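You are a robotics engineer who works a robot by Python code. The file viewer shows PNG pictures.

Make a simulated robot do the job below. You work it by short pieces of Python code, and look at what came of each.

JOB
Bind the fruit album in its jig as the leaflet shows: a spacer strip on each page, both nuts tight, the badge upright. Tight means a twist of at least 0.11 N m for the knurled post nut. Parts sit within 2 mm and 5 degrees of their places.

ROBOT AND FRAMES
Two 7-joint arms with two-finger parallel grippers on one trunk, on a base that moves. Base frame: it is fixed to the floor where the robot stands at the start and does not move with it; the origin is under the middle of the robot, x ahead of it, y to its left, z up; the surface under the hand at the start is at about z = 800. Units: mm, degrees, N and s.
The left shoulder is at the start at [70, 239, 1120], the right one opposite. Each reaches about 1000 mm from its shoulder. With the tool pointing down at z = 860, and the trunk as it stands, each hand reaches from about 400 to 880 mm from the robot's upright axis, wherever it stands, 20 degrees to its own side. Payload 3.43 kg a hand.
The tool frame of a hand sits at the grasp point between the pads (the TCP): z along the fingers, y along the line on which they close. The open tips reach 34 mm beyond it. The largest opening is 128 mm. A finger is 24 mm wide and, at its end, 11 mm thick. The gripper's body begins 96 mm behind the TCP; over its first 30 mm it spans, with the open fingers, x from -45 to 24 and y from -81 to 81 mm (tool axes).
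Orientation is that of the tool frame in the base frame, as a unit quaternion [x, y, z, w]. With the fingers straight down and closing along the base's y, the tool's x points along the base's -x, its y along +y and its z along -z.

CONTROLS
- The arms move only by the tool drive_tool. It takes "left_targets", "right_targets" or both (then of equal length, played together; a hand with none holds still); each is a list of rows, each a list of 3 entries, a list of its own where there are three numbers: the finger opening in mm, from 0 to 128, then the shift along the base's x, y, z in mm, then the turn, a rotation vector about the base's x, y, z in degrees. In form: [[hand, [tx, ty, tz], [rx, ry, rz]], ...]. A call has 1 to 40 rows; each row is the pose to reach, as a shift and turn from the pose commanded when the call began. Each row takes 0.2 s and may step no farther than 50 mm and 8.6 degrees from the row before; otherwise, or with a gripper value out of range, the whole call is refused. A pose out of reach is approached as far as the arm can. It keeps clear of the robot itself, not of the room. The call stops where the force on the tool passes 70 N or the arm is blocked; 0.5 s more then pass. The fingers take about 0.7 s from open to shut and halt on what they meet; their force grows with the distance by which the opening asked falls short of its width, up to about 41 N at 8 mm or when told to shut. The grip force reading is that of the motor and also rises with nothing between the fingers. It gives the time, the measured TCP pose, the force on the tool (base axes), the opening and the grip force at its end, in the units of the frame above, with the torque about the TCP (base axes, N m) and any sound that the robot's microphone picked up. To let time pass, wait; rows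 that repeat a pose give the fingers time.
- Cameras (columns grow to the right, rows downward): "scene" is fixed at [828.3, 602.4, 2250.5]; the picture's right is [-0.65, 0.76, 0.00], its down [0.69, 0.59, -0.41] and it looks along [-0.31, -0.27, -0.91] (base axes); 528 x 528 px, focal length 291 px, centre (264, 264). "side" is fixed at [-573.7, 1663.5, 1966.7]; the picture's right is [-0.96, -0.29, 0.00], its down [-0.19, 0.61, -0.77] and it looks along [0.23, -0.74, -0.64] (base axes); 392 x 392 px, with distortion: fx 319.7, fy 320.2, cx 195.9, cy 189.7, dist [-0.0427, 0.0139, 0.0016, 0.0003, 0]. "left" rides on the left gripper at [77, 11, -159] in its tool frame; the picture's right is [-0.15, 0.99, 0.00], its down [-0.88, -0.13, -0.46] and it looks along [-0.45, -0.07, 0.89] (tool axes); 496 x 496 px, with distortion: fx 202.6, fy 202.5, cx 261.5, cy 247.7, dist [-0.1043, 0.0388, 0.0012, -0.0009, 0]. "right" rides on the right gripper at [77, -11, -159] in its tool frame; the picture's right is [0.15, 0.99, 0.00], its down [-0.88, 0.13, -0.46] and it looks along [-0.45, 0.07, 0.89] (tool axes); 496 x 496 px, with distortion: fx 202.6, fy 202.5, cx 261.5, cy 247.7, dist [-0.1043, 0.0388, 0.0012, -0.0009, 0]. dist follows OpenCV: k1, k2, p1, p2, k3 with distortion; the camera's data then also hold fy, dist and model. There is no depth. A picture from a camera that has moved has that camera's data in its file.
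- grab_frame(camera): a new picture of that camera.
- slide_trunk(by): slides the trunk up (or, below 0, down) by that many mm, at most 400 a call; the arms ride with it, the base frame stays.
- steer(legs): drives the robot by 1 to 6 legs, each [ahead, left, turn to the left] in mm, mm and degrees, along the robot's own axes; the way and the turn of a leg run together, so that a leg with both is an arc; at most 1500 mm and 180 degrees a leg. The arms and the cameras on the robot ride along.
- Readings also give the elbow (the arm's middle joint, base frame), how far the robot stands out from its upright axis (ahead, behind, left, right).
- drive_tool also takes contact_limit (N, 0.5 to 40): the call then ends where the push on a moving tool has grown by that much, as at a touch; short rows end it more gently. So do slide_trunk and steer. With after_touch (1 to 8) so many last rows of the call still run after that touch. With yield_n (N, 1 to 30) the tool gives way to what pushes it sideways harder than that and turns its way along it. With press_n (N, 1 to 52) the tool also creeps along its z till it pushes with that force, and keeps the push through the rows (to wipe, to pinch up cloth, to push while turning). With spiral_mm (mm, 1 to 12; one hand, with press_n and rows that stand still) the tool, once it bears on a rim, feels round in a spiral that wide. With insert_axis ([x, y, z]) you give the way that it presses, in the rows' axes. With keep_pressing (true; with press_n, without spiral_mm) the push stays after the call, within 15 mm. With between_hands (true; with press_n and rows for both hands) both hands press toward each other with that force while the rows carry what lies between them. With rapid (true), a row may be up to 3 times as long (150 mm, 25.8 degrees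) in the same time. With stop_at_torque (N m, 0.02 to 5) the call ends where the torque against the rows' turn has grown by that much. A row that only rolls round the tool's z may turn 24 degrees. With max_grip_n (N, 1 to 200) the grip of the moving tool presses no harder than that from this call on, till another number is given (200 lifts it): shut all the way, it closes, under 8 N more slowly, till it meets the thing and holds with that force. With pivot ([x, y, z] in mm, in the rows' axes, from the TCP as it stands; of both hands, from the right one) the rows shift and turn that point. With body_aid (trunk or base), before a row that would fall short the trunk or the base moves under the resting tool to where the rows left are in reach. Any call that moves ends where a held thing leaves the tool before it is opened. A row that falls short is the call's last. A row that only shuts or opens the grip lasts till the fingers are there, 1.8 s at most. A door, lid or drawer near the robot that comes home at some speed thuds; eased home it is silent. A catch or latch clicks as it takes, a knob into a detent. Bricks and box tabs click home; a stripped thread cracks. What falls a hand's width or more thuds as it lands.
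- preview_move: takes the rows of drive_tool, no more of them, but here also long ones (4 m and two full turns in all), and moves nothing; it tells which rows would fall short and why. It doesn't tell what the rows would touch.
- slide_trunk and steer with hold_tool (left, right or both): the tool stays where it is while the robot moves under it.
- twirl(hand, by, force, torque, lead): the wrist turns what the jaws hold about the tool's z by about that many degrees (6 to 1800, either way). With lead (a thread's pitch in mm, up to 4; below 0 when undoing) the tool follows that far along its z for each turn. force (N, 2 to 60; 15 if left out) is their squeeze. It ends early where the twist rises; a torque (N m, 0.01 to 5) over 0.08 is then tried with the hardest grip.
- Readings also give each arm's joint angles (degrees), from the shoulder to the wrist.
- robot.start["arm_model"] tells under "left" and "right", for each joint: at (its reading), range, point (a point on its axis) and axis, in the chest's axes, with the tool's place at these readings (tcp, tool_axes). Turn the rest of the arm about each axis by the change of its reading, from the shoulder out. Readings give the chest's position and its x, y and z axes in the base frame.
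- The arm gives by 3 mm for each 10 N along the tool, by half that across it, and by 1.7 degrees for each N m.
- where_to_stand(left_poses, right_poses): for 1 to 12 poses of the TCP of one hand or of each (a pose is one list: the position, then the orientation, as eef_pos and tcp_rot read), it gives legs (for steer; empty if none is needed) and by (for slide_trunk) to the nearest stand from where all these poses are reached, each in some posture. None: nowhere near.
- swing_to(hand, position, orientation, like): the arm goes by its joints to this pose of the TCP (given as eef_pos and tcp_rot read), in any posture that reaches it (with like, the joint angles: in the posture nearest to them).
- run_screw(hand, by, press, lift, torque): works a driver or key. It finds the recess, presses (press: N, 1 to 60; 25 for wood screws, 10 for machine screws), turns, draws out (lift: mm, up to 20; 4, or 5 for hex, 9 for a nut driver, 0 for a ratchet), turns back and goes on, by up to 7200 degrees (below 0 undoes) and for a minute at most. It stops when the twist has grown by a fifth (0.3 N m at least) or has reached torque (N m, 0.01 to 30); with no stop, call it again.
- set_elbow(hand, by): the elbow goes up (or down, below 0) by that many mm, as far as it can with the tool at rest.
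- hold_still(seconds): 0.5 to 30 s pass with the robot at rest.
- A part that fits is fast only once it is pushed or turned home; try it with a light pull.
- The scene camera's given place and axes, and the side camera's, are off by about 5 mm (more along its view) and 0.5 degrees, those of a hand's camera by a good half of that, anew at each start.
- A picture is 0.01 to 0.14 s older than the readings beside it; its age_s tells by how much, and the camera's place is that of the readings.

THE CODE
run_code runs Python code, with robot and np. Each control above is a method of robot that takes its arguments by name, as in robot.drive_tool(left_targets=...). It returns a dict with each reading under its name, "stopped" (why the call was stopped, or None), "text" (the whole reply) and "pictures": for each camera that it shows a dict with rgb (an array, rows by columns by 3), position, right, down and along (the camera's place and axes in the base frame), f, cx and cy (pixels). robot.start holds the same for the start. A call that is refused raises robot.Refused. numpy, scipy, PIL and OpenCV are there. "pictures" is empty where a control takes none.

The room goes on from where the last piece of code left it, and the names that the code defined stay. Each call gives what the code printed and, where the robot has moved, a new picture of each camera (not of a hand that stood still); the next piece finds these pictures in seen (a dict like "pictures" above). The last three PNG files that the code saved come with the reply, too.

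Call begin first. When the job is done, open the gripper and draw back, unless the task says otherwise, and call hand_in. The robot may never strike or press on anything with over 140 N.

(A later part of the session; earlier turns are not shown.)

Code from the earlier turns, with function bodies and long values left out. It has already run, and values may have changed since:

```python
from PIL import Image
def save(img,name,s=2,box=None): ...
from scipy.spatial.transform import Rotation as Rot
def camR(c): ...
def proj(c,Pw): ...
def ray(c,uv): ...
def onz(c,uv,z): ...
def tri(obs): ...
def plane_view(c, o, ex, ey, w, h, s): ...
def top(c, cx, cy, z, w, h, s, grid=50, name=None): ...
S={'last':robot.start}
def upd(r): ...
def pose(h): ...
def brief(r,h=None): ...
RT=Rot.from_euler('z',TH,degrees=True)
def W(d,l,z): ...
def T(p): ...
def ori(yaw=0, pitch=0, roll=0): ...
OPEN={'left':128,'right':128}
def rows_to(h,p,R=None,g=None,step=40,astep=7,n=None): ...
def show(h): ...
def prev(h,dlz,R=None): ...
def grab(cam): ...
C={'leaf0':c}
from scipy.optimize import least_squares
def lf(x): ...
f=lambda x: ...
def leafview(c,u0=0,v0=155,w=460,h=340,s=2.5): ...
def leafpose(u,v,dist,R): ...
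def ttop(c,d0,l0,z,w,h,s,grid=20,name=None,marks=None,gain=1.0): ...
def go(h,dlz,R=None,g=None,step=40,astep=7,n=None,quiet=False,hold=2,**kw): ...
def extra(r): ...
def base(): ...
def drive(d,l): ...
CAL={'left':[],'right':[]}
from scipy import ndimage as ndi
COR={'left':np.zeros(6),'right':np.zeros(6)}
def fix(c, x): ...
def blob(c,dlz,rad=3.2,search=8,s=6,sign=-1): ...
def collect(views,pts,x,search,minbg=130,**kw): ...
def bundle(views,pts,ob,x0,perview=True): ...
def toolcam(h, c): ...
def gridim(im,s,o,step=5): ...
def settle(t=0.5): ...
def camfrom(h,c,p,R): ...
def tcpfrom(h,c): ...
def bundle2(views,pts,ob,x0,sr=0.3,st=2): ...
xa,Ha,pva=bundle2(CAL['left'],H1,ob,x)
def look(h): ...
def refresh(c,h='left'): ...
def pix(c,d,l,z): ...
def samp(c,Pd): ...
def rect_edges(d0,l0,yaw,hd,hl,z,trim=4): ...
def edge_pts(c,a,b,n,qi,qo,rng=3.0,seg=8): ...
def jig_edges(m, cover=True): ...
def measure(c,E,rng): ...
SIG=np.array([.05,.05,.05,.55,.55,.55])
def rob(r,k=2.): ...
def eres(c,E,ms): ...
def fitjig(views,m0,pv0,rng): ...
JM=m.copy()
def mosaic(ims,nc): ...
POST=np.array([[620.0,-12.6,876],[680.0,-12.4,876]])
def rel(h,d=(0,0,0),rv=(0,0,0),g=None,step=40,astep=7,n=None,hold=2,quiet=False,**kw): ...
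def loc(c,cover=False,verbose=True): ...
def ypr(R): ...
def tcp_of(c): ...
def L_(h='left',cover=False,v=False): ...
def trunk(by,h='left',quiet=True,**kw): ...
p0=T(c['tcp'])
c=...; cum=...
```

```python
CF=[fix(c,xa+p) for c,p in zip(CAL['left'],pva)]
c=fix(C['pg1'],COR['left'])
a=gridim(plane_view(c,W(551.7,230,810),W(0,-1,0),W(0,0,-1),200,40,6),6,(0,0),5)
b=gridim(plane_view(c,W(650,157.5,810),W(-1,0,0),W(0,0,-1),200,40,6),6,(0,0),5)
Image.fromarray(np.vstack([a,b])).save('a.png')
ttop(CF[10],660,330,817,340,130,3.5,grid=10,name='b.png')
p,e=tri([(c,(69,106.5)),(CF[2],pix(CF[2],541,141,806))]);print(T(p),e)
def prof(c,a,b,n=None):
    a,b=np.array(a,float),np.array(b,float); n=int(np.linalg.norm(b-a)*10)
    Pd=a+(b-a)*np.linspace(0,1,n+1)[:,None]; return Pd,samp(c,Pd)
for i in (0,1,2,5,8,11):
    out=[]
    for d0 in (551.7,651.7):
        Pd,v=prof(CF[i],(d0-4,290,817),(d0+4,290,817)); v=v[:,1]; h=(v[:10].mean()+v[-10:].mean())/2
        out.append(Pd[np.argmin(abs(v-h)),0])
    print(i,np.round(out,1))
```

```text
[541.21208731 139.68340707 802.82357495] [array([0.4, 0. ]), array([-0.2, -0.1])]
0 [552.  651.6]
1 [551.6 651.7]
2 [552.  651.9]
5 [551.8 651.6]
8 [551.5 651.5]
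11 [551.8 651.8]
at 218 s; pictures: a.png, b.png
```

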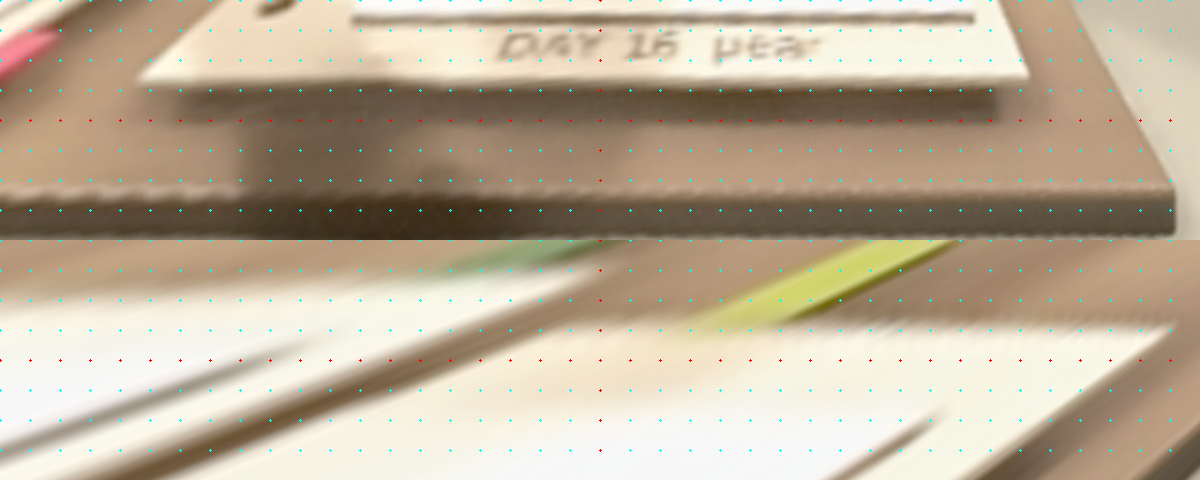

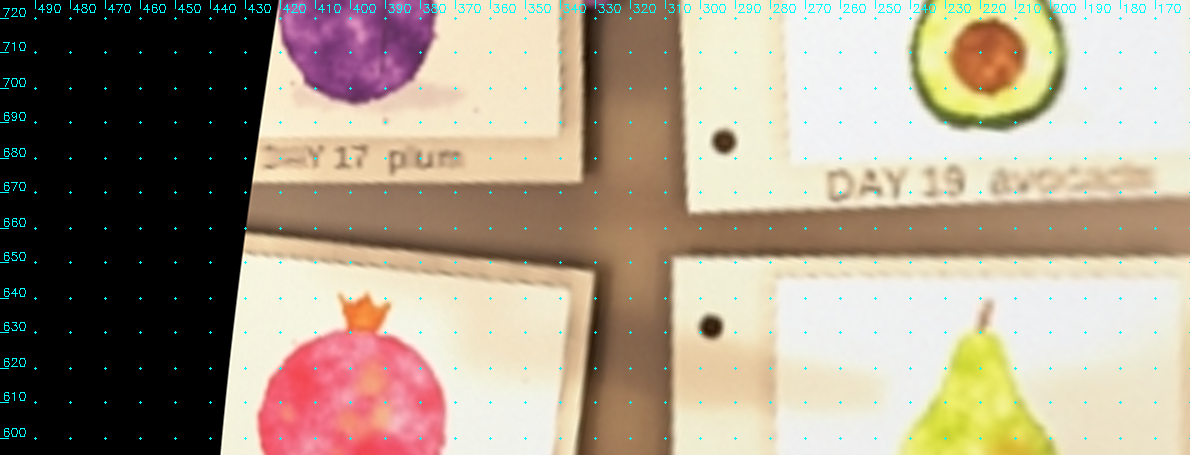

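```python
PAGES={'pom':Ha[0:2],'avo':Ha[2:4],'ora':Ha[4:6],'plum':Ha[6:8],'pear':Ha[8:10],'lem':Ha[10:12]}
def holes(c,guess,z,search=4,**kw):
    out=[]
    for g in guess:
        b=blob(c,(g[0],g[1],z),search=search,**kw); out.append(b)
    return out
def frame2(Hh):
    mid=(Hh[0]+Hh[1])/2; v=Hh[1]-Hh[0]; return mid,np.degrees(np.arctan2(v[1],v[0])),np.linalg.norm(v)
def wrap(a): return (a+180)%360-180
def page_target(Hh,s):
    mid,yaw,sp=frame2(Hh); a=np.radians(yaw)
    return mid[:2]+s*np.array([np.sin(a),-np.cos(a)]),yaw-90,sp
def page_err(name,s,z):
    settle(); c=look('left'); B=holes(c,PAGES[name],816.8); Hh=np.array([b['p'] for b in B])
    t,yaw,sp=page_target(Hh,s); p=T(c['tcp']); a=ypr(c['R'])
    zz=816.8+(T(c['position'])[2]-816.8)*(60/sp)-(T(c['position'])[2]-p[2])  # TCP height from the hole spacing
    e=np.array([t[0]-p[0],t[1]-p[1],z-(p[2]+zz)/2]); er=np.array([-a[2],a[1],wrap(yaw-a[0])])
    print(' err',e.round(2),'yaw',er[2].round(2),'ypr',a.round(2),'sp',sp.round(2),'z',p[2].round(1),zz.round(1),'r',[round(b['r'],1) for b in B])
    return e,er[2],c
def level(c,dyaw):
    a=ypr(c['R']); return T((ori(a[0]+dyaw,0,0)*c['R'].inv()).as_rotvec(degrees=True))
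def hover_page(name,s,g=104.5):
    t,yaw,sp=page_target(PAGES[name],s)
    go('left',(t[0],t[1],940),ori(yaw),g=g,quiet=True)
    go('left',(t[0],t[1],866),ori(yaw),step=20,quiet=True); rel('left',(0,0,-2),n=4,quiet=True)
    for i in range(5):
        e,dy,c=page_err(name,s,856)
        if i and abs(e[0])<0.5 and abs(e[1])<1.2 and abs(dy)<0.3 and abs(e[2])<1.5: break
        rel('left',e*(1 if i==0 else 0.7),level(c,dy)*(1 if i==0 else .7),n=4,quiet=True)
    show('left'); return e,c
e,c=hover_page('pom',58)
t=T(c['tcp']); ttop(c,t[0],t[1],T(c['tcp'])[2]-35,160,170,5,grid=0,name='a.png')
```

```text
err [ 2.96 -3.78 -8.13] yaw 0.13 ypr [-96.27  -0.03  -0.18] sp 59.63 z 863.5 864.8 r [np.float64(3.4), np.float64(3.4)]
 err [-0.26 -0.82 -0.5 ] yaw -0.35 ypr [-95.8    0.29   0.22] sp 59.61 z 855.9 857.1 r [np.float64(3.4), np.float64(3.4)]
 err [ 0.81 -0.1   1.15] yaw 0.17 ypr [-96.29  -0.14   0.43] sp 59.68 z 854.3 855.4 r [np.float64(3.4), np.float64(3.4)]
 err [ 0.    0.45 -0.39] yaw 0.18 ypr [-96.27  -0.4   -0.11] sp 59.81 z 856.1 856.7 r [np.float64(3.4), np.float64(3.4)]
left DLZ [608.2 414.5 855.6] ypr [-96.2  -0.5  -0.1] F [ 0.5  1.  -0.2] Tq [ 0.01 -0.02 -0.03] w 104.2 gf 0.0 J [118, 83, -124, 95, -88, 84, 94] el [270, 443, 1131] stop: None
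at 231 s; pictures: scene, left, side, a.png
```

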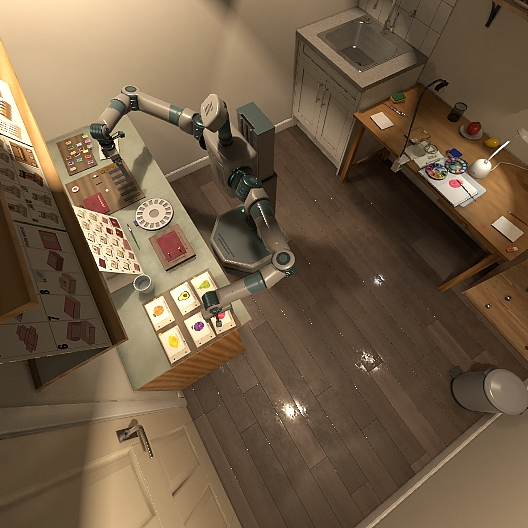

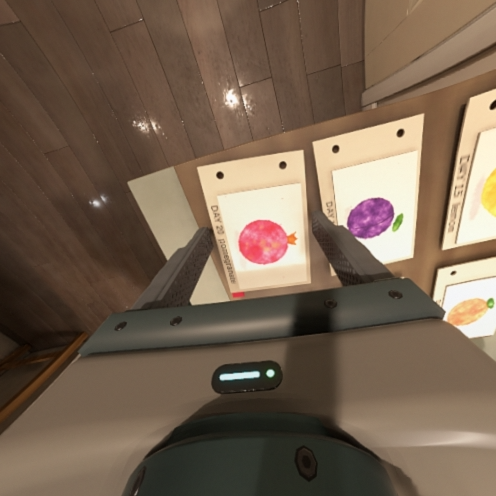

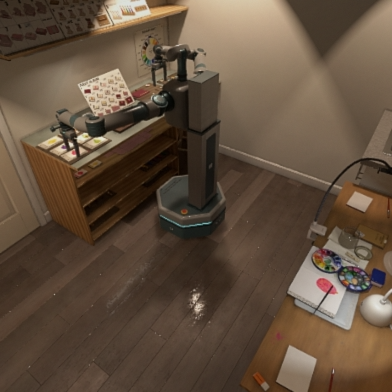

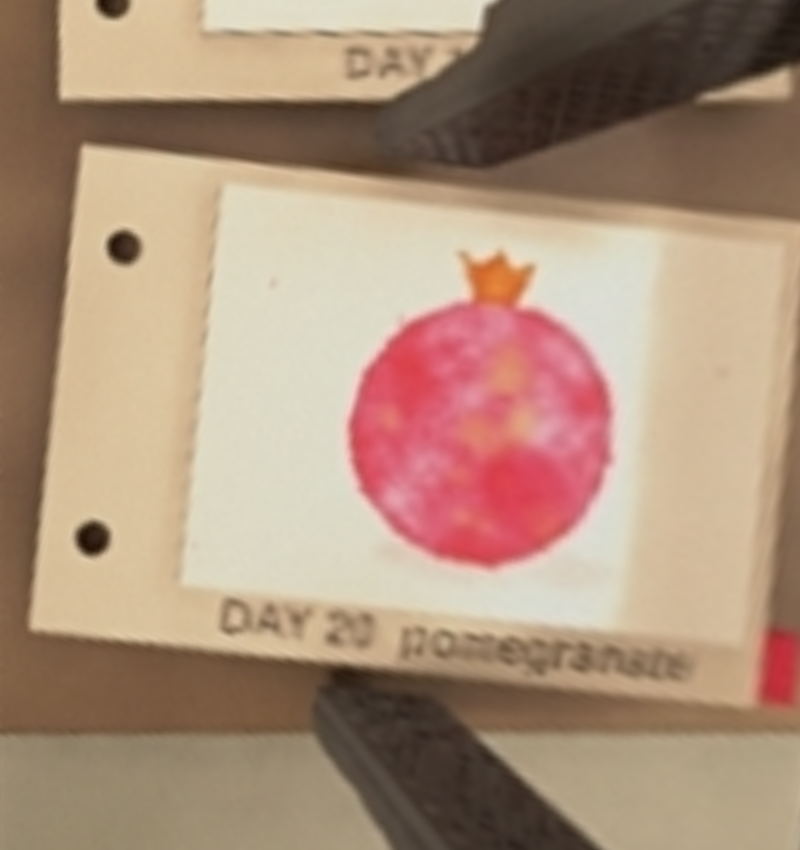

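```python
def grip(h,g,force=None,n=1,quiet=False):
    OPEN[h]=g; kw={} if force is None else dict(max_grip_n=force)
    r=upd(robot.drive_tool(**{h+'_targets':[[float(g),[0,0,0],[0,0,0]]]*n},**kw))
    if not quiet: show(h); extra(r)
    return r
def inhand(c,guess,z,rad=3.4,search=4,sign=-1):
    # holes in the tool frame, on the plane z of the tool
    tc=toolcam(c['h'],c); out=[]
    # stand-in camera whose table frame is the tool frame turned over
    Rf=RT*Rot.from_euler('x',180,degrees=True); cc=dict(tc); cc.pop('f32',None)
    for k in ('position','right','down','along'): cc[k]=Rf.apply(tc[k])
    for g in guess:
        b=blob(cc,(g[0],-g[1],-z),rad=rad,search=search,sign=sign)
        if b: b['t']=b['p']*[1,-1,-1]
        out.append(b)
    return out,cc
r=trunk(-9+e[2],contact_limit=3,quiet=False)
if not r['stopped']:
    grip('left',90,15,n=3)
    c=look('left'); B,cc=inhand(c,[(58,-30),(58,30)],30.5); print([b['t'].round(2) for b in B])
    trunk(25,quiet=False); settle()
    c=look('left'); B,cc=inhand(c,[(58,-30),(58,30)],30.5); print([b['t'].round(2) for b in B],S['last']['left_mean force'])
```

```text
left DLZ [608.4 416.3 845.9] ypr [-96.2  -0.5  -0.1] F [ 0.7 -1.1  1.1] Tq [ 0.    0.   -0.03] w 104.2 gf 0.1 J [114, 83, -120, 95, -88, 84, 94] el [271, 442, 1120] stop: None
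left DLZ [608.3 416.7 845.6] ypr [-96.3   0.1  -0.2] F [ 0.3  0.1 -0.6] Tq [-0.01 -0.04  0.  ] w 99.4 gf 12.0 J [114, 83, -120, 94, -88, 84, 94] el [271, 442, 1120] stop: None
[array([ 57.76, -30.13,  30.5 ]), array([57.98, 29.87, 30.5 ])]
left DLZ [609.  416.5 871.8] ypr [-96.3   0.1  -0.2] F [-0.1 -0.3  0.2] Tq [0.02 0.02 0.02] w 99.4 gf 12.5 J [112, 83, -118, 94, -88, 85, 94] el [271, 439, 1139] stop: None
[array([ 57.73, -30.12,  30.5 ]), array([57.89, 29.84, 30.5 ])] [-0.26, 0.3, -0.21]
at 235 s; pictures: scene, right, left, side
```

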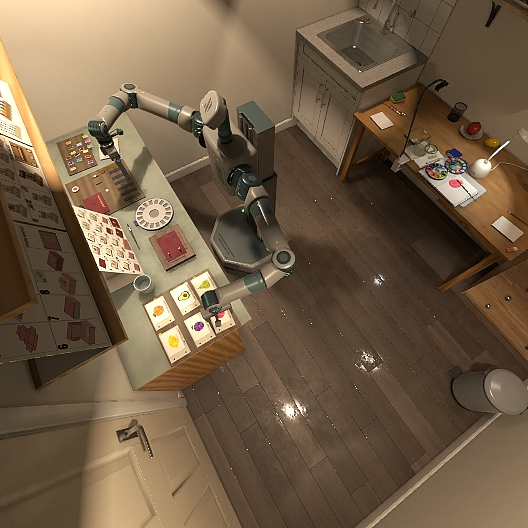

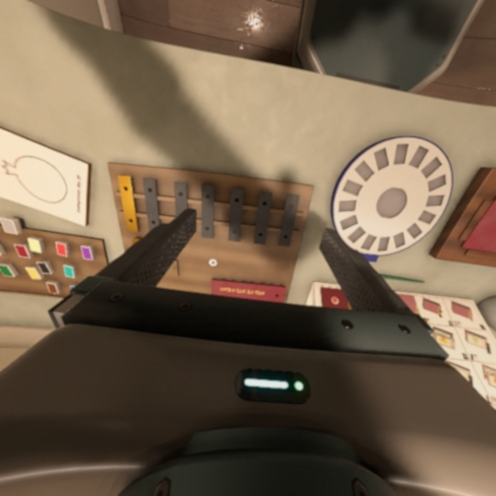

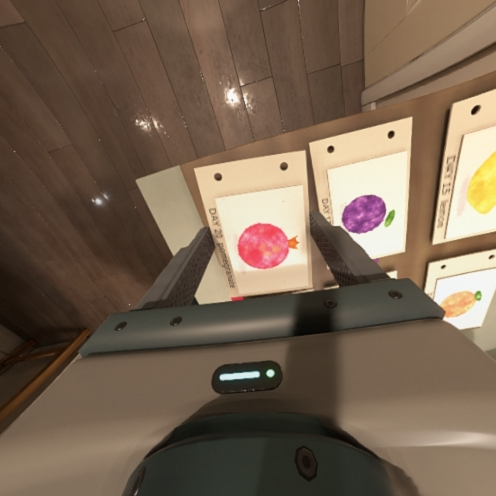

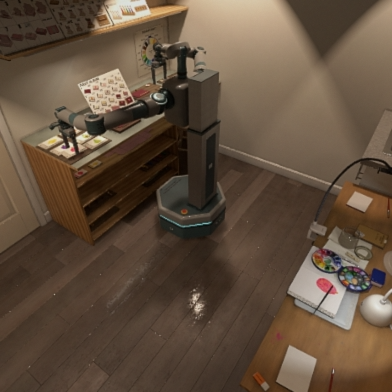

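```python
HT=np.array([b['t'] for b in B]); ZH=30.5
def place_err(h,HT,gap,zb=1.5,rad=3.4,v=True,target=None,sign=-1):
    # HT: holes in the tool frame; zb: underside below that plane
    settle(); c=loc(look(h),False,v)
    B,cc=inhand(c,HT,HT[0][2],rad=rad,search=1.5,sign=sign)
    Hm=np.array([b['t'] if b else g for b,g in zip(B,HT)])
    Hw=T(c['tcp']+c['R'].apply(HT)); o=np.argsort(Hw[:,0]); Hw=Hw[o]
    mid,yaw,sp=frame2(Hw); pm,pyaw,_=frame2(POST)
    e=np.array([pm[0]-mid[0],pm[1]-mid[1],876+gap+zb-mid[2]]); dy=pyaw-yaw
    print('  e',e.round(2),'dyaw',dy.round(2),'holes moved',(Hm-HT)[:,:2].round(2).tolist())
    return e,dy,c,mid
def align(h,HT,gap,zb=1.5,tol=0.35,maxit=10,**kw):
    acc=np.zeros(4); k=0
    for i in range(maxit):
        e,dy,c,mid=place_err(h,HT,gap,zb,v=(i==0),**kw)
        if i>=2 and np.hypot(e[0],e[1])<tol and abs(dy)<0.25 and abs(e[2])<1: break
        gain=[1,1,0.6,0.5][min(i,3)]
        e2=e*gain
        if i==0 and e2[2]<-3: e2[2]+=3
        rel(h,e2,level(c,dy)*gain,n=4,quiet=True,pivot=list(map(float,W(*mid)-c['tcp'])))
    return e,dy,c
go('left',(608,400,945),ori(-96),quiet=True,step=25)
go('left',(650,-70,935),ori(-89.8),step=25)
go('left',(650,-70.4,920),ori(-89.8),n=5,quiet=True)
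e,dy,c=align('left',HT,3)
ttop(c,650,-40,876,160,200,5,grid=0,name='a.png',marks=[(620,-12.6,2.5),(680,-12.4,2.5)])
```

```text
left DLZ [647.4 -72.3 935.4] ypr [-90.2   0.1   0.1] F [-1.   0.2 -1.1] Tq [-0.03 -0.02 -0.01] w 99.4 gf 12.7 J [112, 35, -111, 117, -78, 75, 167] el [538, 240, 1253] stop: None
 loc [ 0.    0.    0.    0.02 -0.12  0.17] 0:0.07(18) 1:0.04(20) 2:0.03(21) 3:-0.12(4) tcp [651.18 -67.31 920.82] [-89.68   0.23   0.16]
  e [-0.81 -2.88 -9.6 ] dyaw -0.27 holes moved [[-0.03, 0.12], [-0.12, 0.0]]
  e [ 0.26  0.57 -1.96] dyaw -0.25 holes moved [[-0.02, 0.14], [-0.06, 0.02]]
  e [-1.19  0.81  0.39] dyaw 0.25 holes moved [[-0.03, 0.12], [-0.04, 0.01]]
  e [ 0.76  0.13 -0.11] dyaw -0.21 holes moved [[-0.02, 0.14], [-0.06, 0.05]]
  e [-1.33 -0.65 -0.08] dyaw -0.19 holes moved [[-0.06, 0.12], [-0.09, 0.0]]
  e [ 0.81  0.41 -0.53] dyaw 0.26 holes moved [[-0.03, 0.12], [-0.04, 0.04]]
  e [ 0.19 -0.41 -0.59] dyaw 0.2 holes moved [[-0.07, 0.11], [-0.07, 0.01]]
  e [ 0.65 -0.4   0.73] dyaw -0.23 holes moved [[-0.03, 0.13], [-0.12, 0.02]]
  e [ 0.33 -0.14  0.47] dyaw -0.23 holes moved [[-0.05, 0.13], [-0.1, -0.01]]
  e [ 0.16 -0.12 -0.81] dyaw 0.32 holes moved [[-0.05, 0.12], [-0.03, 0.01]]
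at 261 s; pictures: scene, left, side, a.png
```

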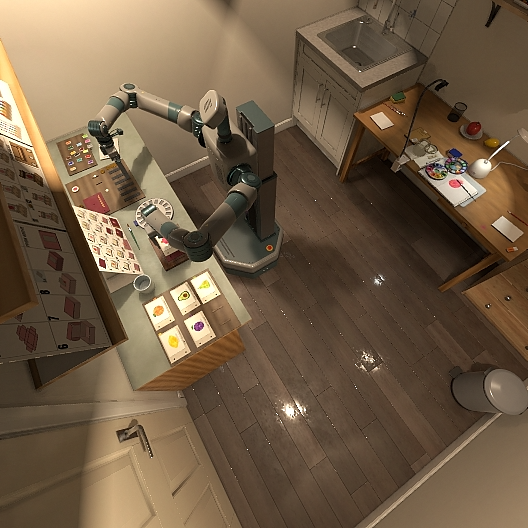

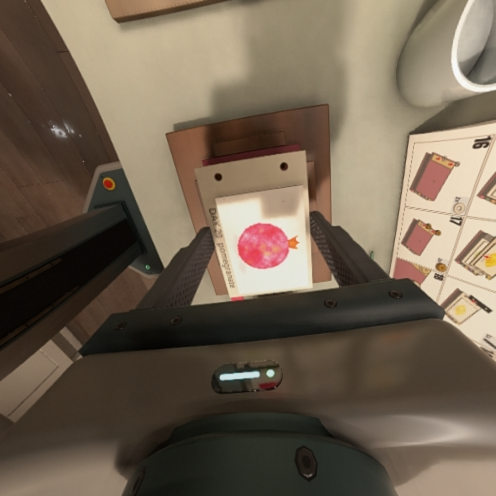

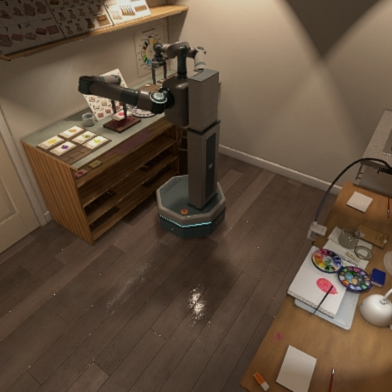

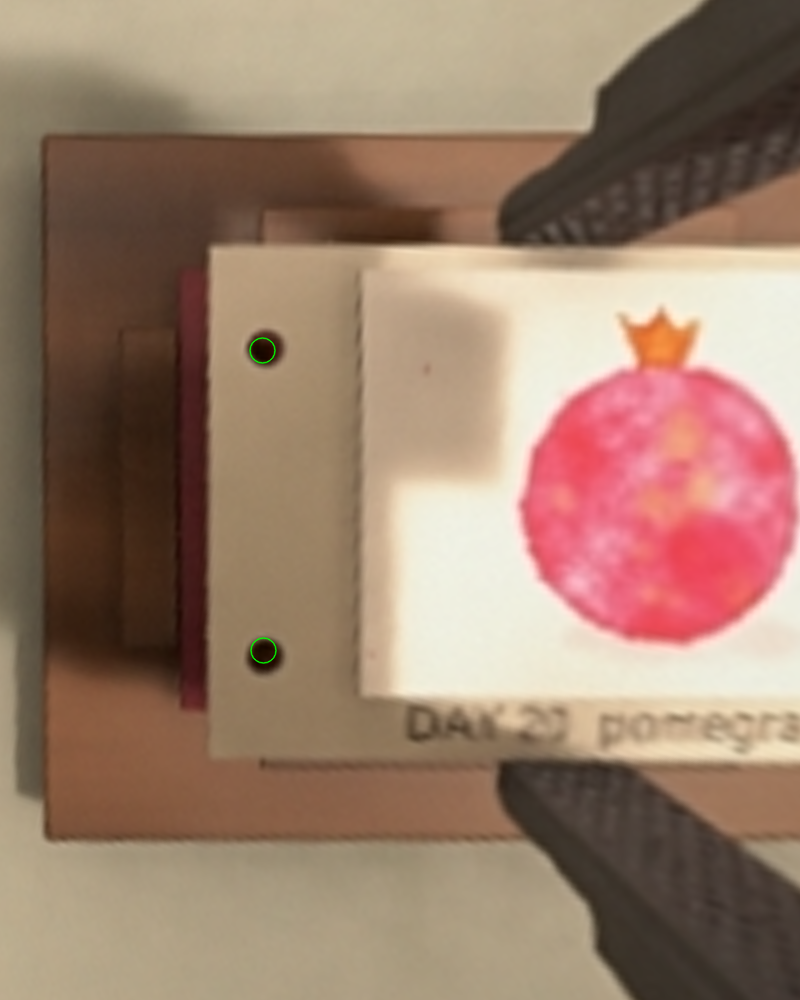

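```python
e,dy,c,mid=place_err('left',HT,3)
for k in range(4):
    if np.hypot(e[0],e[1])<0.5: break
    rel('left',e*0.4,n=4,quiet=True); e,dy,c,mid=place_err('left',HT,3,v=False)
if np.hypot(e[0],e[1])<0.6:
    for by in (e[2]-2,-2.5,-3):
        r=trunk(by,contact_limit=2); e,dy,c,mid=place_err('left',HT,0,v=False); print('   F',T(S['last']['left_mean force']).round(2),T(S['last']['left_torque']).round(2))
        if r['stopped']: break
save(c['rgb'],'a.png',6,(180,130,340,230))
```

```text
loc [ 0.01  0.01 -0.    0.25 -0.27 -0.73] 0:-0.02(19) 1:0.00(21) 2:-0.11(21) 3:-0.26(4) tcp [649.92 -70.38 911.12] [-90.25   0.06   0.12]
  e [-0.09  0.11 -0.06] dyaw 0.29 holes moved [[-0.05, 0.13], [-0.05, 0.01]]
  e [-0.37  0.04 -1.3 ] dyaw 0.28 holes moved [[-0.07, 0.11], [-0.07, 0.01]]
   F [-0.25  0.17 -0.44] [-0.01  0.01  0.01]
  e [-0.91 -0.32  1.64] dyaw -0.19 holes moved [[-0.12, 0.06], [-0.07, 0.03]]
   F [ 0.25  0.37 -0.2 ] [0.   0.02 0.  ]
  e [-1.05 -0.21  4.64] dyaw -0.19 holes moved [[-0.17, -0.02], [-0.1, 0.06]]
   F [-0.1  -0.15  0.05] [-0.01 -0.01 -0.02]
at 265 s; pictures: scene, right, left, side, a.png
```

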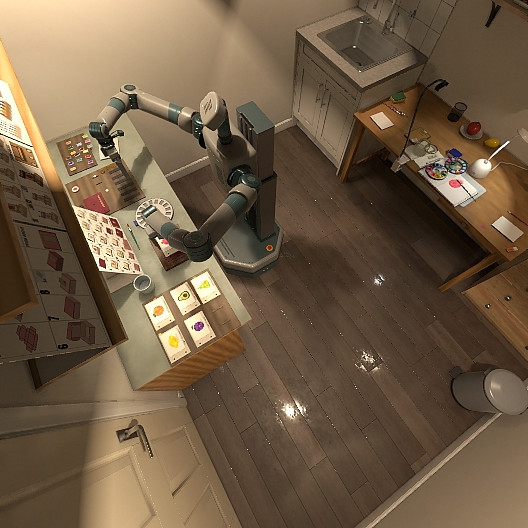

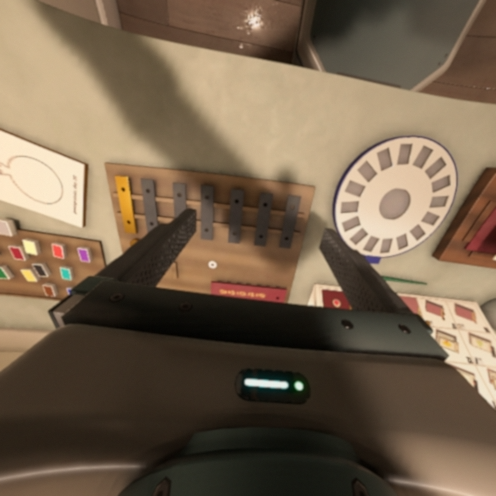

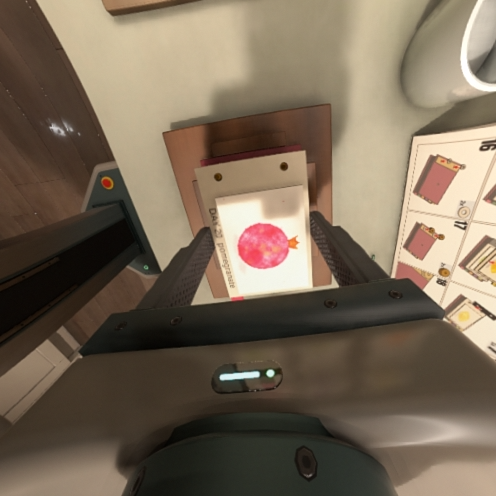

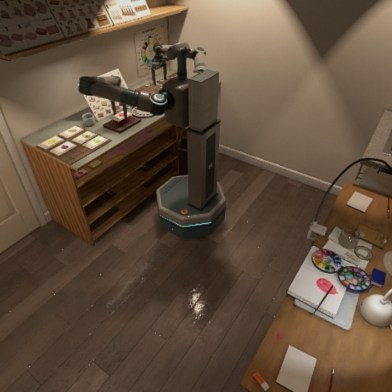

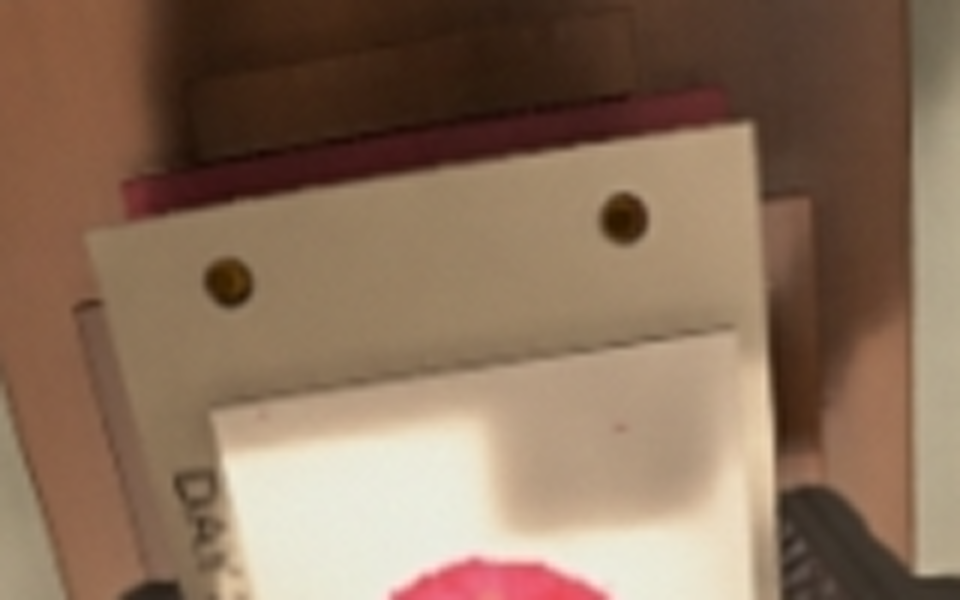

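```python
def hand_err(h,HT,v=False):
    settle(); c=loc(look(h),False,v)
    Hw=T(c['tcp']+c['R'].apply(HT)); Hw=Hw[np.argsort(Hw[:,0])]
    if len(Hw)==2: mid,yaw,sp=frame2(Hw); pm,pyaw,_=frame2(POST); dy=pyaw-yaw
    e=(pm-mid)[:2]; r=S['last']
    print('  e',e.round(2),'dyaw',round(dy,2),'tcpz',T(c['tcp'])[2].round(2),'F',T(r[h+'_mean force']).round(1),'Tq',T(r[h+'_torque']).round(2),'w',r[h+'_grip_width'])
    return e,dy,c
def lower(h,HT,ztcp,stepmax=14,lim=4):
    for k in range(10):
        e,dy,c=hand_err(h,HT); z=T(c['tcp'])[2]
        if z-ztcp<0.7: return c
        if np.hypot(*e)>0.7: rel(h,(e[0]*0.6,e[1]*0.6,0),n=3,quiet=True)
        r=trunk(-min(stepmax,z-ztcp),h,contact_limit=lim)
        if r['stopped']: return hand_err(h,HT)[2]
c=lower('left',HT,865)
ttop(c,650,-70,833,240,200,4,grid=0,name='a.png')
```

```text
e [-1.05 -0.28] dyaw -0.2 tcpz 903.46 F [ 0.3 -0.  -0.2] Tq [0.01 0.01 0.01] w 99.4
  e [-0.3   0.68] dyaw -0.17 tcpz 889.34 F [-0.7  0.1 -0.5] Tq [-0.02 -0.02  0.02] w 99.4
  e [-0.62  0.2 ] dyaw -0.17 tcpz 874.92 F [ 0.1  0.1 -0.4] Tq [ 0.01  0.   -0.02] w 99.4
  e [-0.92  0.19] dyaw -0.18 tcpz 866.0 F [0.1 0.6 1.5] Tq [-0.12 -0.01  0.03] w 99.4
  e [-0.34 -0.58] dyaw -0.16 tcpz 864.04 F [-0.3 -0.1  1.6] Tq [-0.15  0.03  0.  ] w 99.4
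at 276 s; pictures: scene, right, left, side, a.png
```

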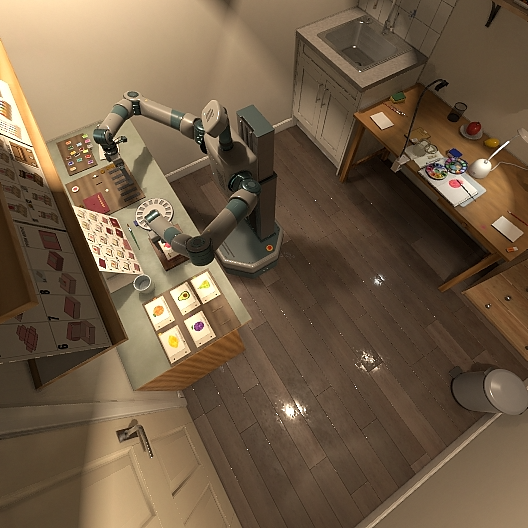

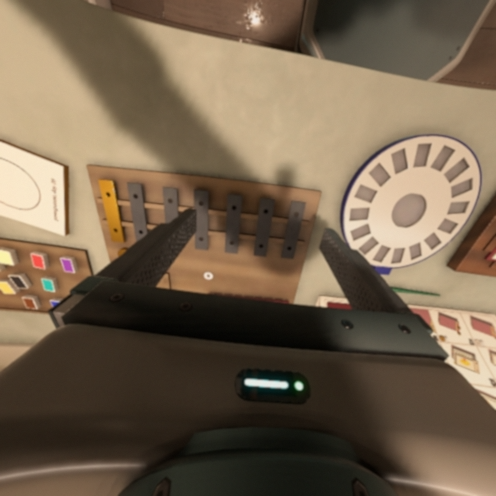

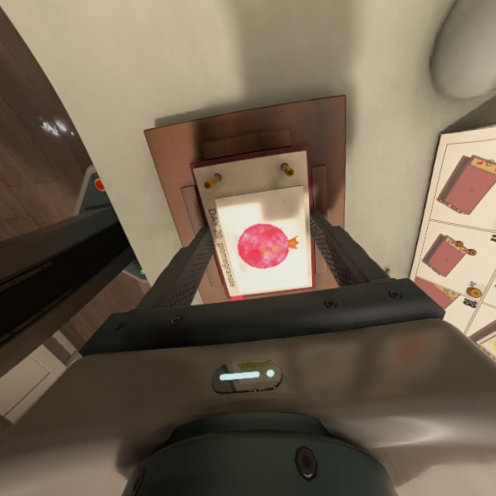

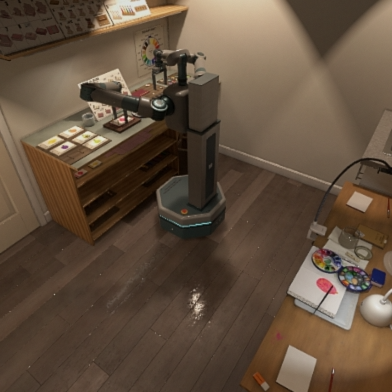

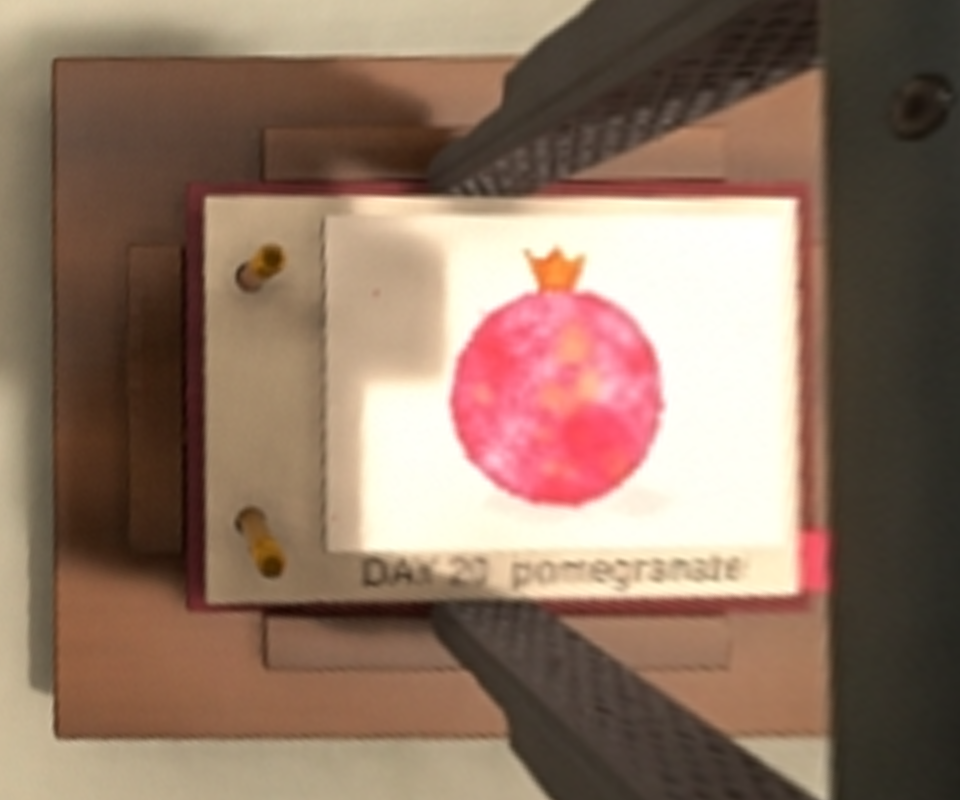

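```python
grip('left',106,n=3)
trunk(60,quiet=False); settle()
c=loc(look('left'))
def page_pose(c,z,hw=50,guess=(650,-12.5,0.2)):
    # edges of the top sheet: far, near, left; returns hole-line middle and yaw
    res=[]
    for sgn in (1,-1):
        pts=[]
        for l in np.arange(-20,-145,-10):
            if sgn<0 and l<-145: continue
            o=np.arange(-4,4.01,0.1); Pd=np.zeros((5,len(o),3)); Pd[...,0]=650+sgn*(hw+o)[None]; Pd[...,1]=l+np.linspace(-3,3,5)[:,None]; Pd[...,2]=z
            v=samp(c,Pd).mean(0)[:,1]; g=-ndi.gaussian_filter1d(v,5,order=1); i=np.argmax(g[8:-8])+8
            if g[i]>0.8: pts.append((l,650+sgn*(hw+o[i])))
        pts=np.array(pts); s=least_squares(lambda p:p[0]+p[1]*(pts[:,0]+76.5)-pts[:,1],[650+sgn*hw,0],loss='cauchy',f_scale=0.2).x; res.append(s)
    print('centre D',((res[0][0]+res[1][0])/2).round(2),'width',(res[0][0]-res[1][0]).round(2),'yaw',np.round([-np.degrees(s[1]) for s in res],2))
page_pose(c,830.7)
ttop(c,650,-70,830.7,240,200,4,grid=0,name='a.png')
```

```text
left DLZ [650.9 -70.7 863.4] ypr [-89.7  -0.1   0.1] F [ 0.6 -0.9  2.1] Tq [-0.05 -0.09 -0.02] w 106.5 gf 0.3 J [110, 35, -112, 117, -80, 73, 168] el [544, 239, 1195] stop: None
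left DLZ [651.2 -70.4 922.5] ypr [-89.7  -0.1  -0.1] F [ 0.1  0.3 -0.6] Tq [-0.01  0.02  0.03] w 106.5 gf 0.0 J [110, 35, -112, 117, -80, 73, 167] el [547, 240, 1252] stop: None
 loc [ 0.01  0.01  0.01  0.02 -0.36 -0.17] 0:0.04(21) 1:0.05(22) 2:-0.07(21) 3:-0.04(21) tcp [650.75 -70.23 923.66] [-89.78  -0.    -0.14]
centre D 650.75 width 100.58 yaw [0.33 0.23]
at 279 s; pictures: scene, right, left, side, a.png
```

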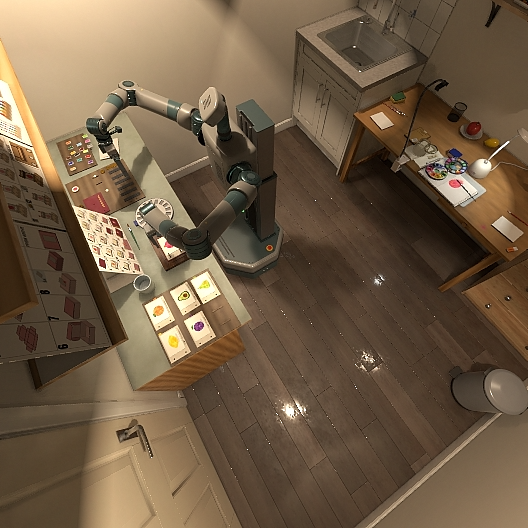

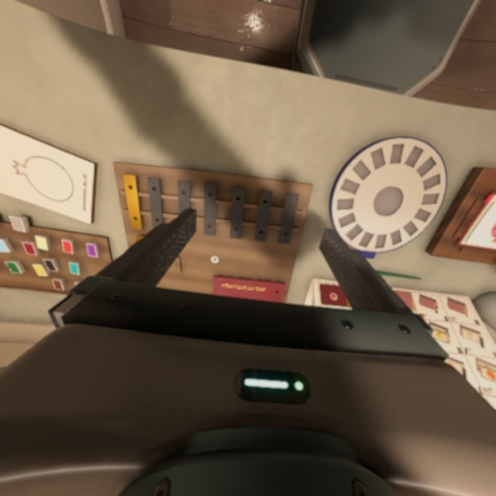

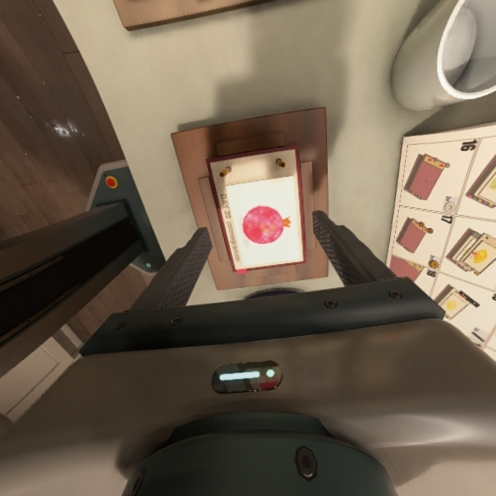

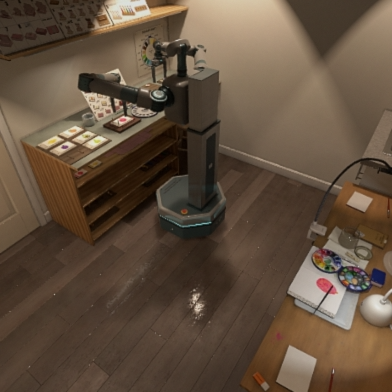

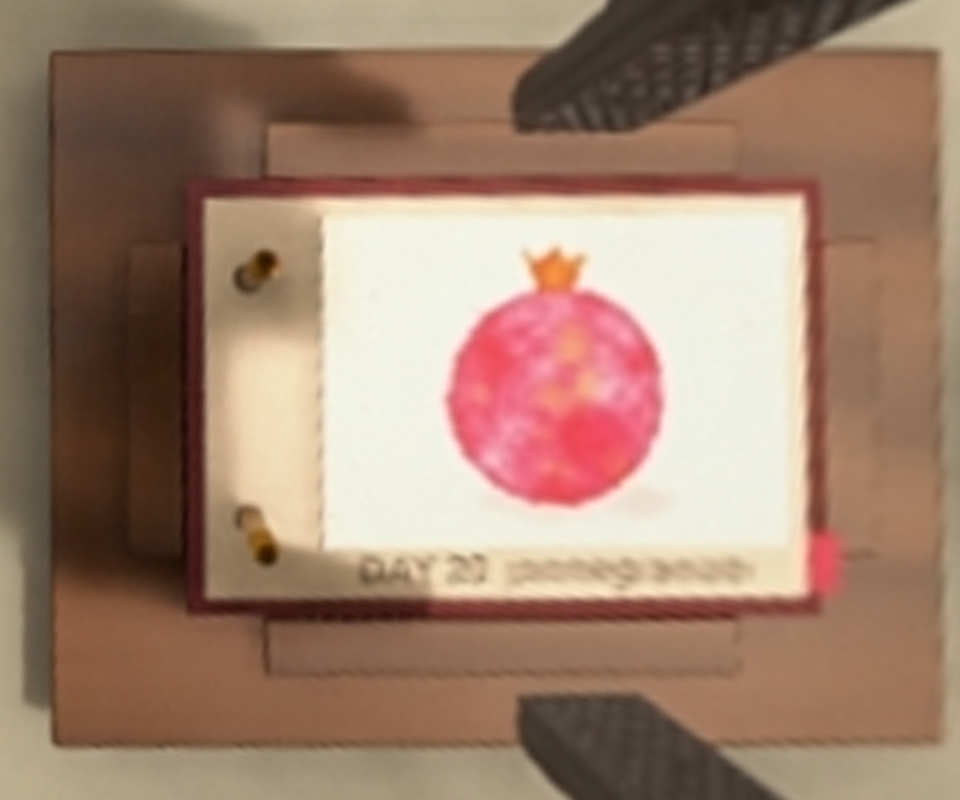

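```python
trunk(-25)
go('left',(650,-70,960),ori(-90),quiet=True)
go('left',(680,260,960),ori(-90),quiet=True)
JR=[]
go('right',(650,-200,960),ori(0),quiet=True)
for dlz,o in [((680,-100,925),(0,0)),((650,-12,925),(0,0)),((720,-60,940),(0,-15)),((650,-40,925),(40,0)),((650,-100,925),(-45,0)),((650,-100,925),(-90,0)),((650,-150,940),(-90,-15)),((630,-80,925),(-135,0)),((630,-80,925),(-180,0))]:
    go('right',dlz,ori(*o),quiet=True); settle(); JR.append(look('right')); show('right')
def fitcam(views,x0,rng,pv0):
    E=jig_edges(JM,False); MS=[measure(fix(c,x0+p),E,rng) for c,p in zip(views,pv0)]
    def f(v):
        pv=v[6:].reshape(-1,6)
        return np.concatenate([0.4*rob(eres(fix(c,v[:6]+p),E,ms)/0.2) for c,p,ms in zip(views,pv,MS)]+[(pv/SIG).ravel(),v[:6]/np.array([.5,.5,.5,4,4,4])])
    s=least_squares(f,np.concatenate([x0,pv0.ravel()]),x_scale='jac'); N=len(s.fun)-pv0.size-6
    cov=np.linalg.inv(s.jac.T@s.jac)
    print('x',s.x[:6].round(2),np.sqrt(np.diag(cov))[:6].round(2),'mad',(0.5*1.48*np.median(abs(s.fun[:N]))).round(3),N,'pv',s.x[6:].reshape(-1,6).std(0).round(2))
    return s.x[:6],s.x[6:].reshape(-1,6),MS
xr=np.zeros(6); pvr=np.zeros((len(JR),6))
for rng in (6,3,1.5): xr,pvr,MS=fitcam(JR,xr,rng,pvr)
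E=jig_edges(JM,False)
for c,p,ms in zip(JR,pvr,MS): print(' '.join('%d:%5.2f(%2d)'%(k,np.median(eres(fix(c,xr+p),E,[(k,u)])),len(u)) for k,u in ms))
ims=[]
for q in POST: ims+=[ttop(fix(c,xr+p),q[0],q[1],876,14,14,9,grid=0,marks=[(q[0],q[1],2.5)],gain=1.3) for c,p in zip(JR,pvr)]
Image.fromarray(mosaic(ims,9)).save('a.png')
```

```text
right DLZ [681.  -96.9 921.7] ypr [-0.1 -0.3 -0.2] F [0.3 0.3 0.4] Tq [-0.02  0.04 -0.01] w 128.2 gf 0.0 J [96, 1, -91, 86, -84, 90, -94] el [619, -431, 1159] stop: None
right DLZ [650.6  -9.8 927. ] ypr [ 0.4 -0.1  0.1] F [ 1.  -0.9 -0.4] Tq [ 0.01 -0.01  0.  ] w 128.2 gf 0.0 J [97, -10, -90, 78, -83, 90, -92] el [604, -349, 1160] stop: None
right DLZ [718.8 -62.1 942. ] ypr [ -0.  -14.8  -0.1] F [ 0.5 -0.  -0.7] Tq [-0.01 -0.    0.05] w 128.2 gf 0.0 J [95, -9, -87, 57, -74, 100, -112] el [610, -359, 1145] stop: None
right DLZ [650.  -39.3 925.4] ypr [40.   0.2 -0.2] F [-1.2  0.6  0.1] Tq [0.01 0.   0.  ] w 128.2 gf 0.1 J [95, -6, -88, 84, -86, 92, -130] el [614, -378, 1147] stop: None
right DLZ [ 652.3 -100.2  925.6] ypr [-45.   -0.1  -0.1] F [0.6 0.9 0.4] Tq [-0.04  0.02  0.01] w 128.2 gf 0.1 J [98, 2, -91, 93, -83, 88, -44] el [620, -439, 1168] stop: None
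right DLZ [647.5 -99.8 923.7] ypr [-90.1  -0.2   0.1] F [ 1.1 -0.9 -0.6] Tq [-0.02 -0.04  0.02] w 128.2 gf 0.1 J [99, 2, -93, 93, -82, 86, 1] el [618, -441, 1177] stop: None
right DLZ [ 651.5 -150.9  938. ] ypr [-90.1 -14.8  -0.1] F [-0.1  0.1 -0.1] Tq [0.01 0.01 0.  ] w 128.2 gf 0.1 J [96, 16, -88, 105, -84, 77, -1] el [612, -549, 1156] stop: None
right DLZ [628.2 -80.  927.9] ypr [-134.8   -0.2    0.2] F [-0.2 -0.6 -0.6] Tq [-0.01  0.02  0.  ] w 128.2 gf 0.0 J [100, -1, -94, 94, -80, 85, 49] el [617, -421, 1187] stop: None
right DLZ [630.2 -79.2 924.4] ypr [179.7   0.1   0.2] F [-0.2  0.4  0.1] Tq [-0.01 -0.   -0.01] w 128.2 gf 0.1 J [103, -1, -97, 93, -78, 82, 93] el [612, -416, 1203] stop: None
x [-0.17  0.45 -0.31 -0.   -1.48  2.38] [0.07 0.07 0.04 0.43 0.42 0.21] mad 0.185 799 pv [0.02 0.03 0.02 0.6  0.46 0.38]
x [-0.18  0.45 -0.31  0.   -1.52  2.37] [0.07 0.07 0.04 0.43 0.42 0.21] mad 0.195 800 pv [0.02 0.02 0.02 0.6  0.47 0.38]
x [-0.18  0.45 -0.31 -0.01 -1.55  2.37] [0.07 0.07 0.04 0.43 0.42 0.21] mad 0.194 801 pv [0.02 0.02 0.02 0.6  0.46 0.38]
0:-0.07(25) 1:-0.04(27) 2: 0.02(19) 3: 0.13(16)
0:-0.06(19) 1:-0.10(27) 2: 0.04(21) 3: 0.05(21)
0:-0.18(23) 1:-0.08(27) 2: 0.04(21) 3: 0.22(19)
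0: 0.04(23) 1:-0.02(27) 2:-0.07(21) 3: 0.02(21)
0:-0.04(24) 1:-0.11(27) 2: 0.08(21) 3: 0.39(17)
0:-0.05(22) 1:-0.13(24) 2: 0.12(21) 3: 0.23(17)
0:-0.00(27) 1:-0.11(27) 2: 0.05(21) 3: 0.13(19)
0: 0.02(27) 1:-0.04(27) 2:-0.11(21) 3: 0.03(17)
0:-0.02(27) 1:-0.03(26) 2: 0.06(17) 3:-0.08(15)
at 309 s; pictures: scene, right, left, side, a.png
```

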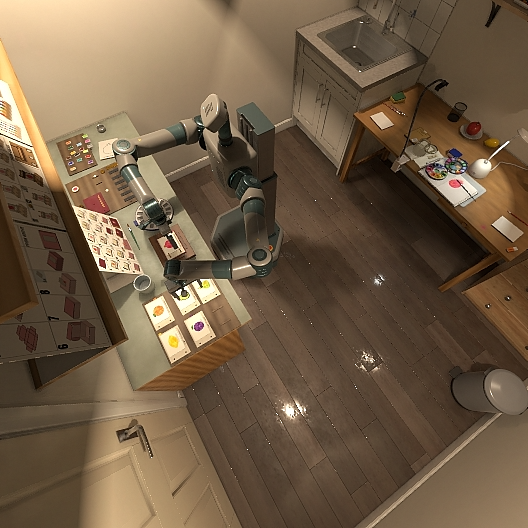

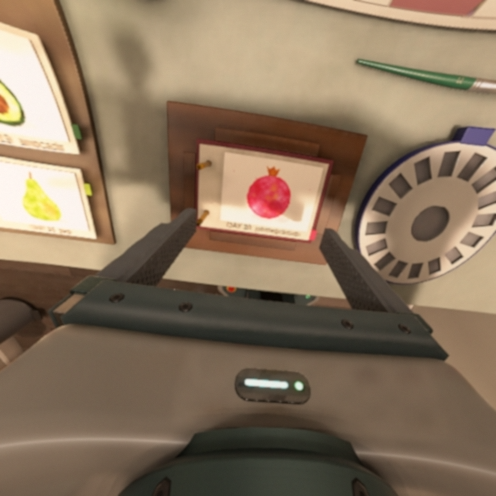

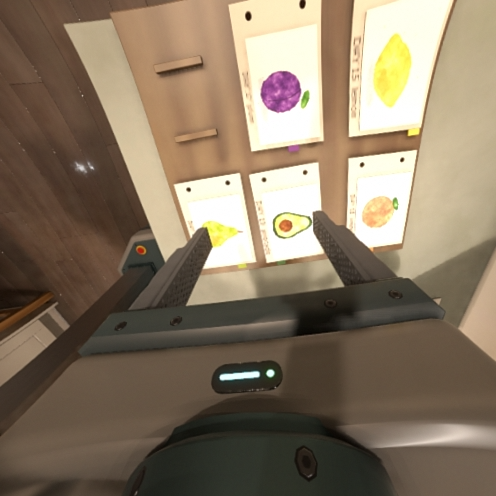

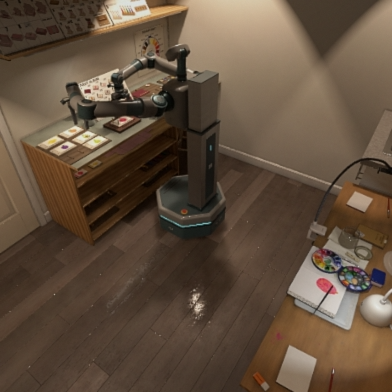

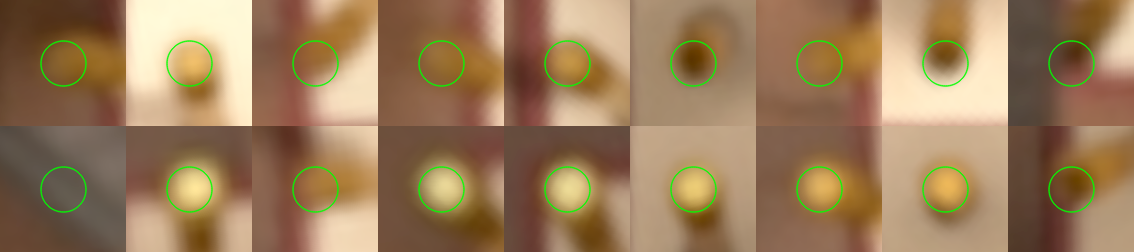

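```python
COR['right']=xr
go('right',(640,-100,960),ori(-90),quiet=True)
go('right',(660,-300,960),ori(0),quiet=True)
TR=[]
for dlz,o in [((740,-520,900),(0,0)),((760,-620,900),(0,0)),((700,-700,900),(0,0)),((800,-740,900),(-20,0)),((720,-640,900),(-60,0)),((715,-640,890),(0,50))]:
    if o[1]>30: go('right',(dlz[0],dlz[1],940),ori(*o),quiet=True)
    go('right',dlz,ori(*o),quiet=True); settle(); TR.append(look('right')); show('right')
SH0=[]
for l,d in zip((-509,-558,-607,-660,-709,-764,-809),(712,715,716,717,718,718,720)):
    SH0+=[(d-30.5,l,816),(d+30.5,l,816)]
ttop(TR[1],720,-660,818,380,150,3,grid=10,name='a.png')
save(TR[-1]['rgb'][::-1,::-1],'b.png',3,(60,200,440,460))
```

```text
right DLZ [ 740.1 -517.6  901.6] ypr [-0.2  0.  -0.2] F [0.6 0.1 0.5] Tq [ 0.03 -0.02  0.01] w 128.2 gf 0.1 J [92, 49, -88, 100, -89, 93, -129] el [501, -759, 1124] stop: None
right DLZ [ 760.7 -618.7  898.7] ypr [-0.2  0.  -0.2] F [ 0.1 -0.2  0.5] Tq [0.01 0.01 0.  ] w 128.2 gf 0.1 J [91, 55, -87, 91, -90, 93, -144] el [465, -791, 1117] stop: None
right DLZ [ 698.8 -703.8  896.7] ypr [ 0.4 -0.1  0.1] F [-0.5 -0.8  0.4] Tq [ 0.05 -0.02 -0.03] w 128.2 gf 0.1 J [90, 67, -86, 97, -90, 94, -150] el [387, -845, 1114] stop: None
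right DLZ [ 802.3 -739.5  900. ] ypr [-19.8   0.3  -0. ] F [ 0.9 -0.1 -0.5] Tq [ 0.02 -0.05  0.05] w 128.2 gf 0.0 J [90, 56, -86, 70, -92, 94, -145] el [464, -793, 1118] stop: None
right DLZ [ 719.3 -637.4  903.6] ypr [-60.2  -0.2   0. ] F [-0.3  0.5 -0.2] Tq [0.01 0.03 0.03] w 128.2 gf 0.0 J [89, 61, -84, 99, -90, 95, -82] el [430, -815, 1114] stop: None
right DLZ [ 714.4 -639.5  892.4] ypr [ 0.2 49.9 -0.2] F [ 0.9 -0.2 -0.4] Tq [ 0.02 -0.03  0.01] w 128.2 gf 0.2 J [79, 80, -90, 130, -144, 55, -112] el [296, -878, 1095] stop: None
at 330 s; pictures: scene, right, side, a.png, b.png
```

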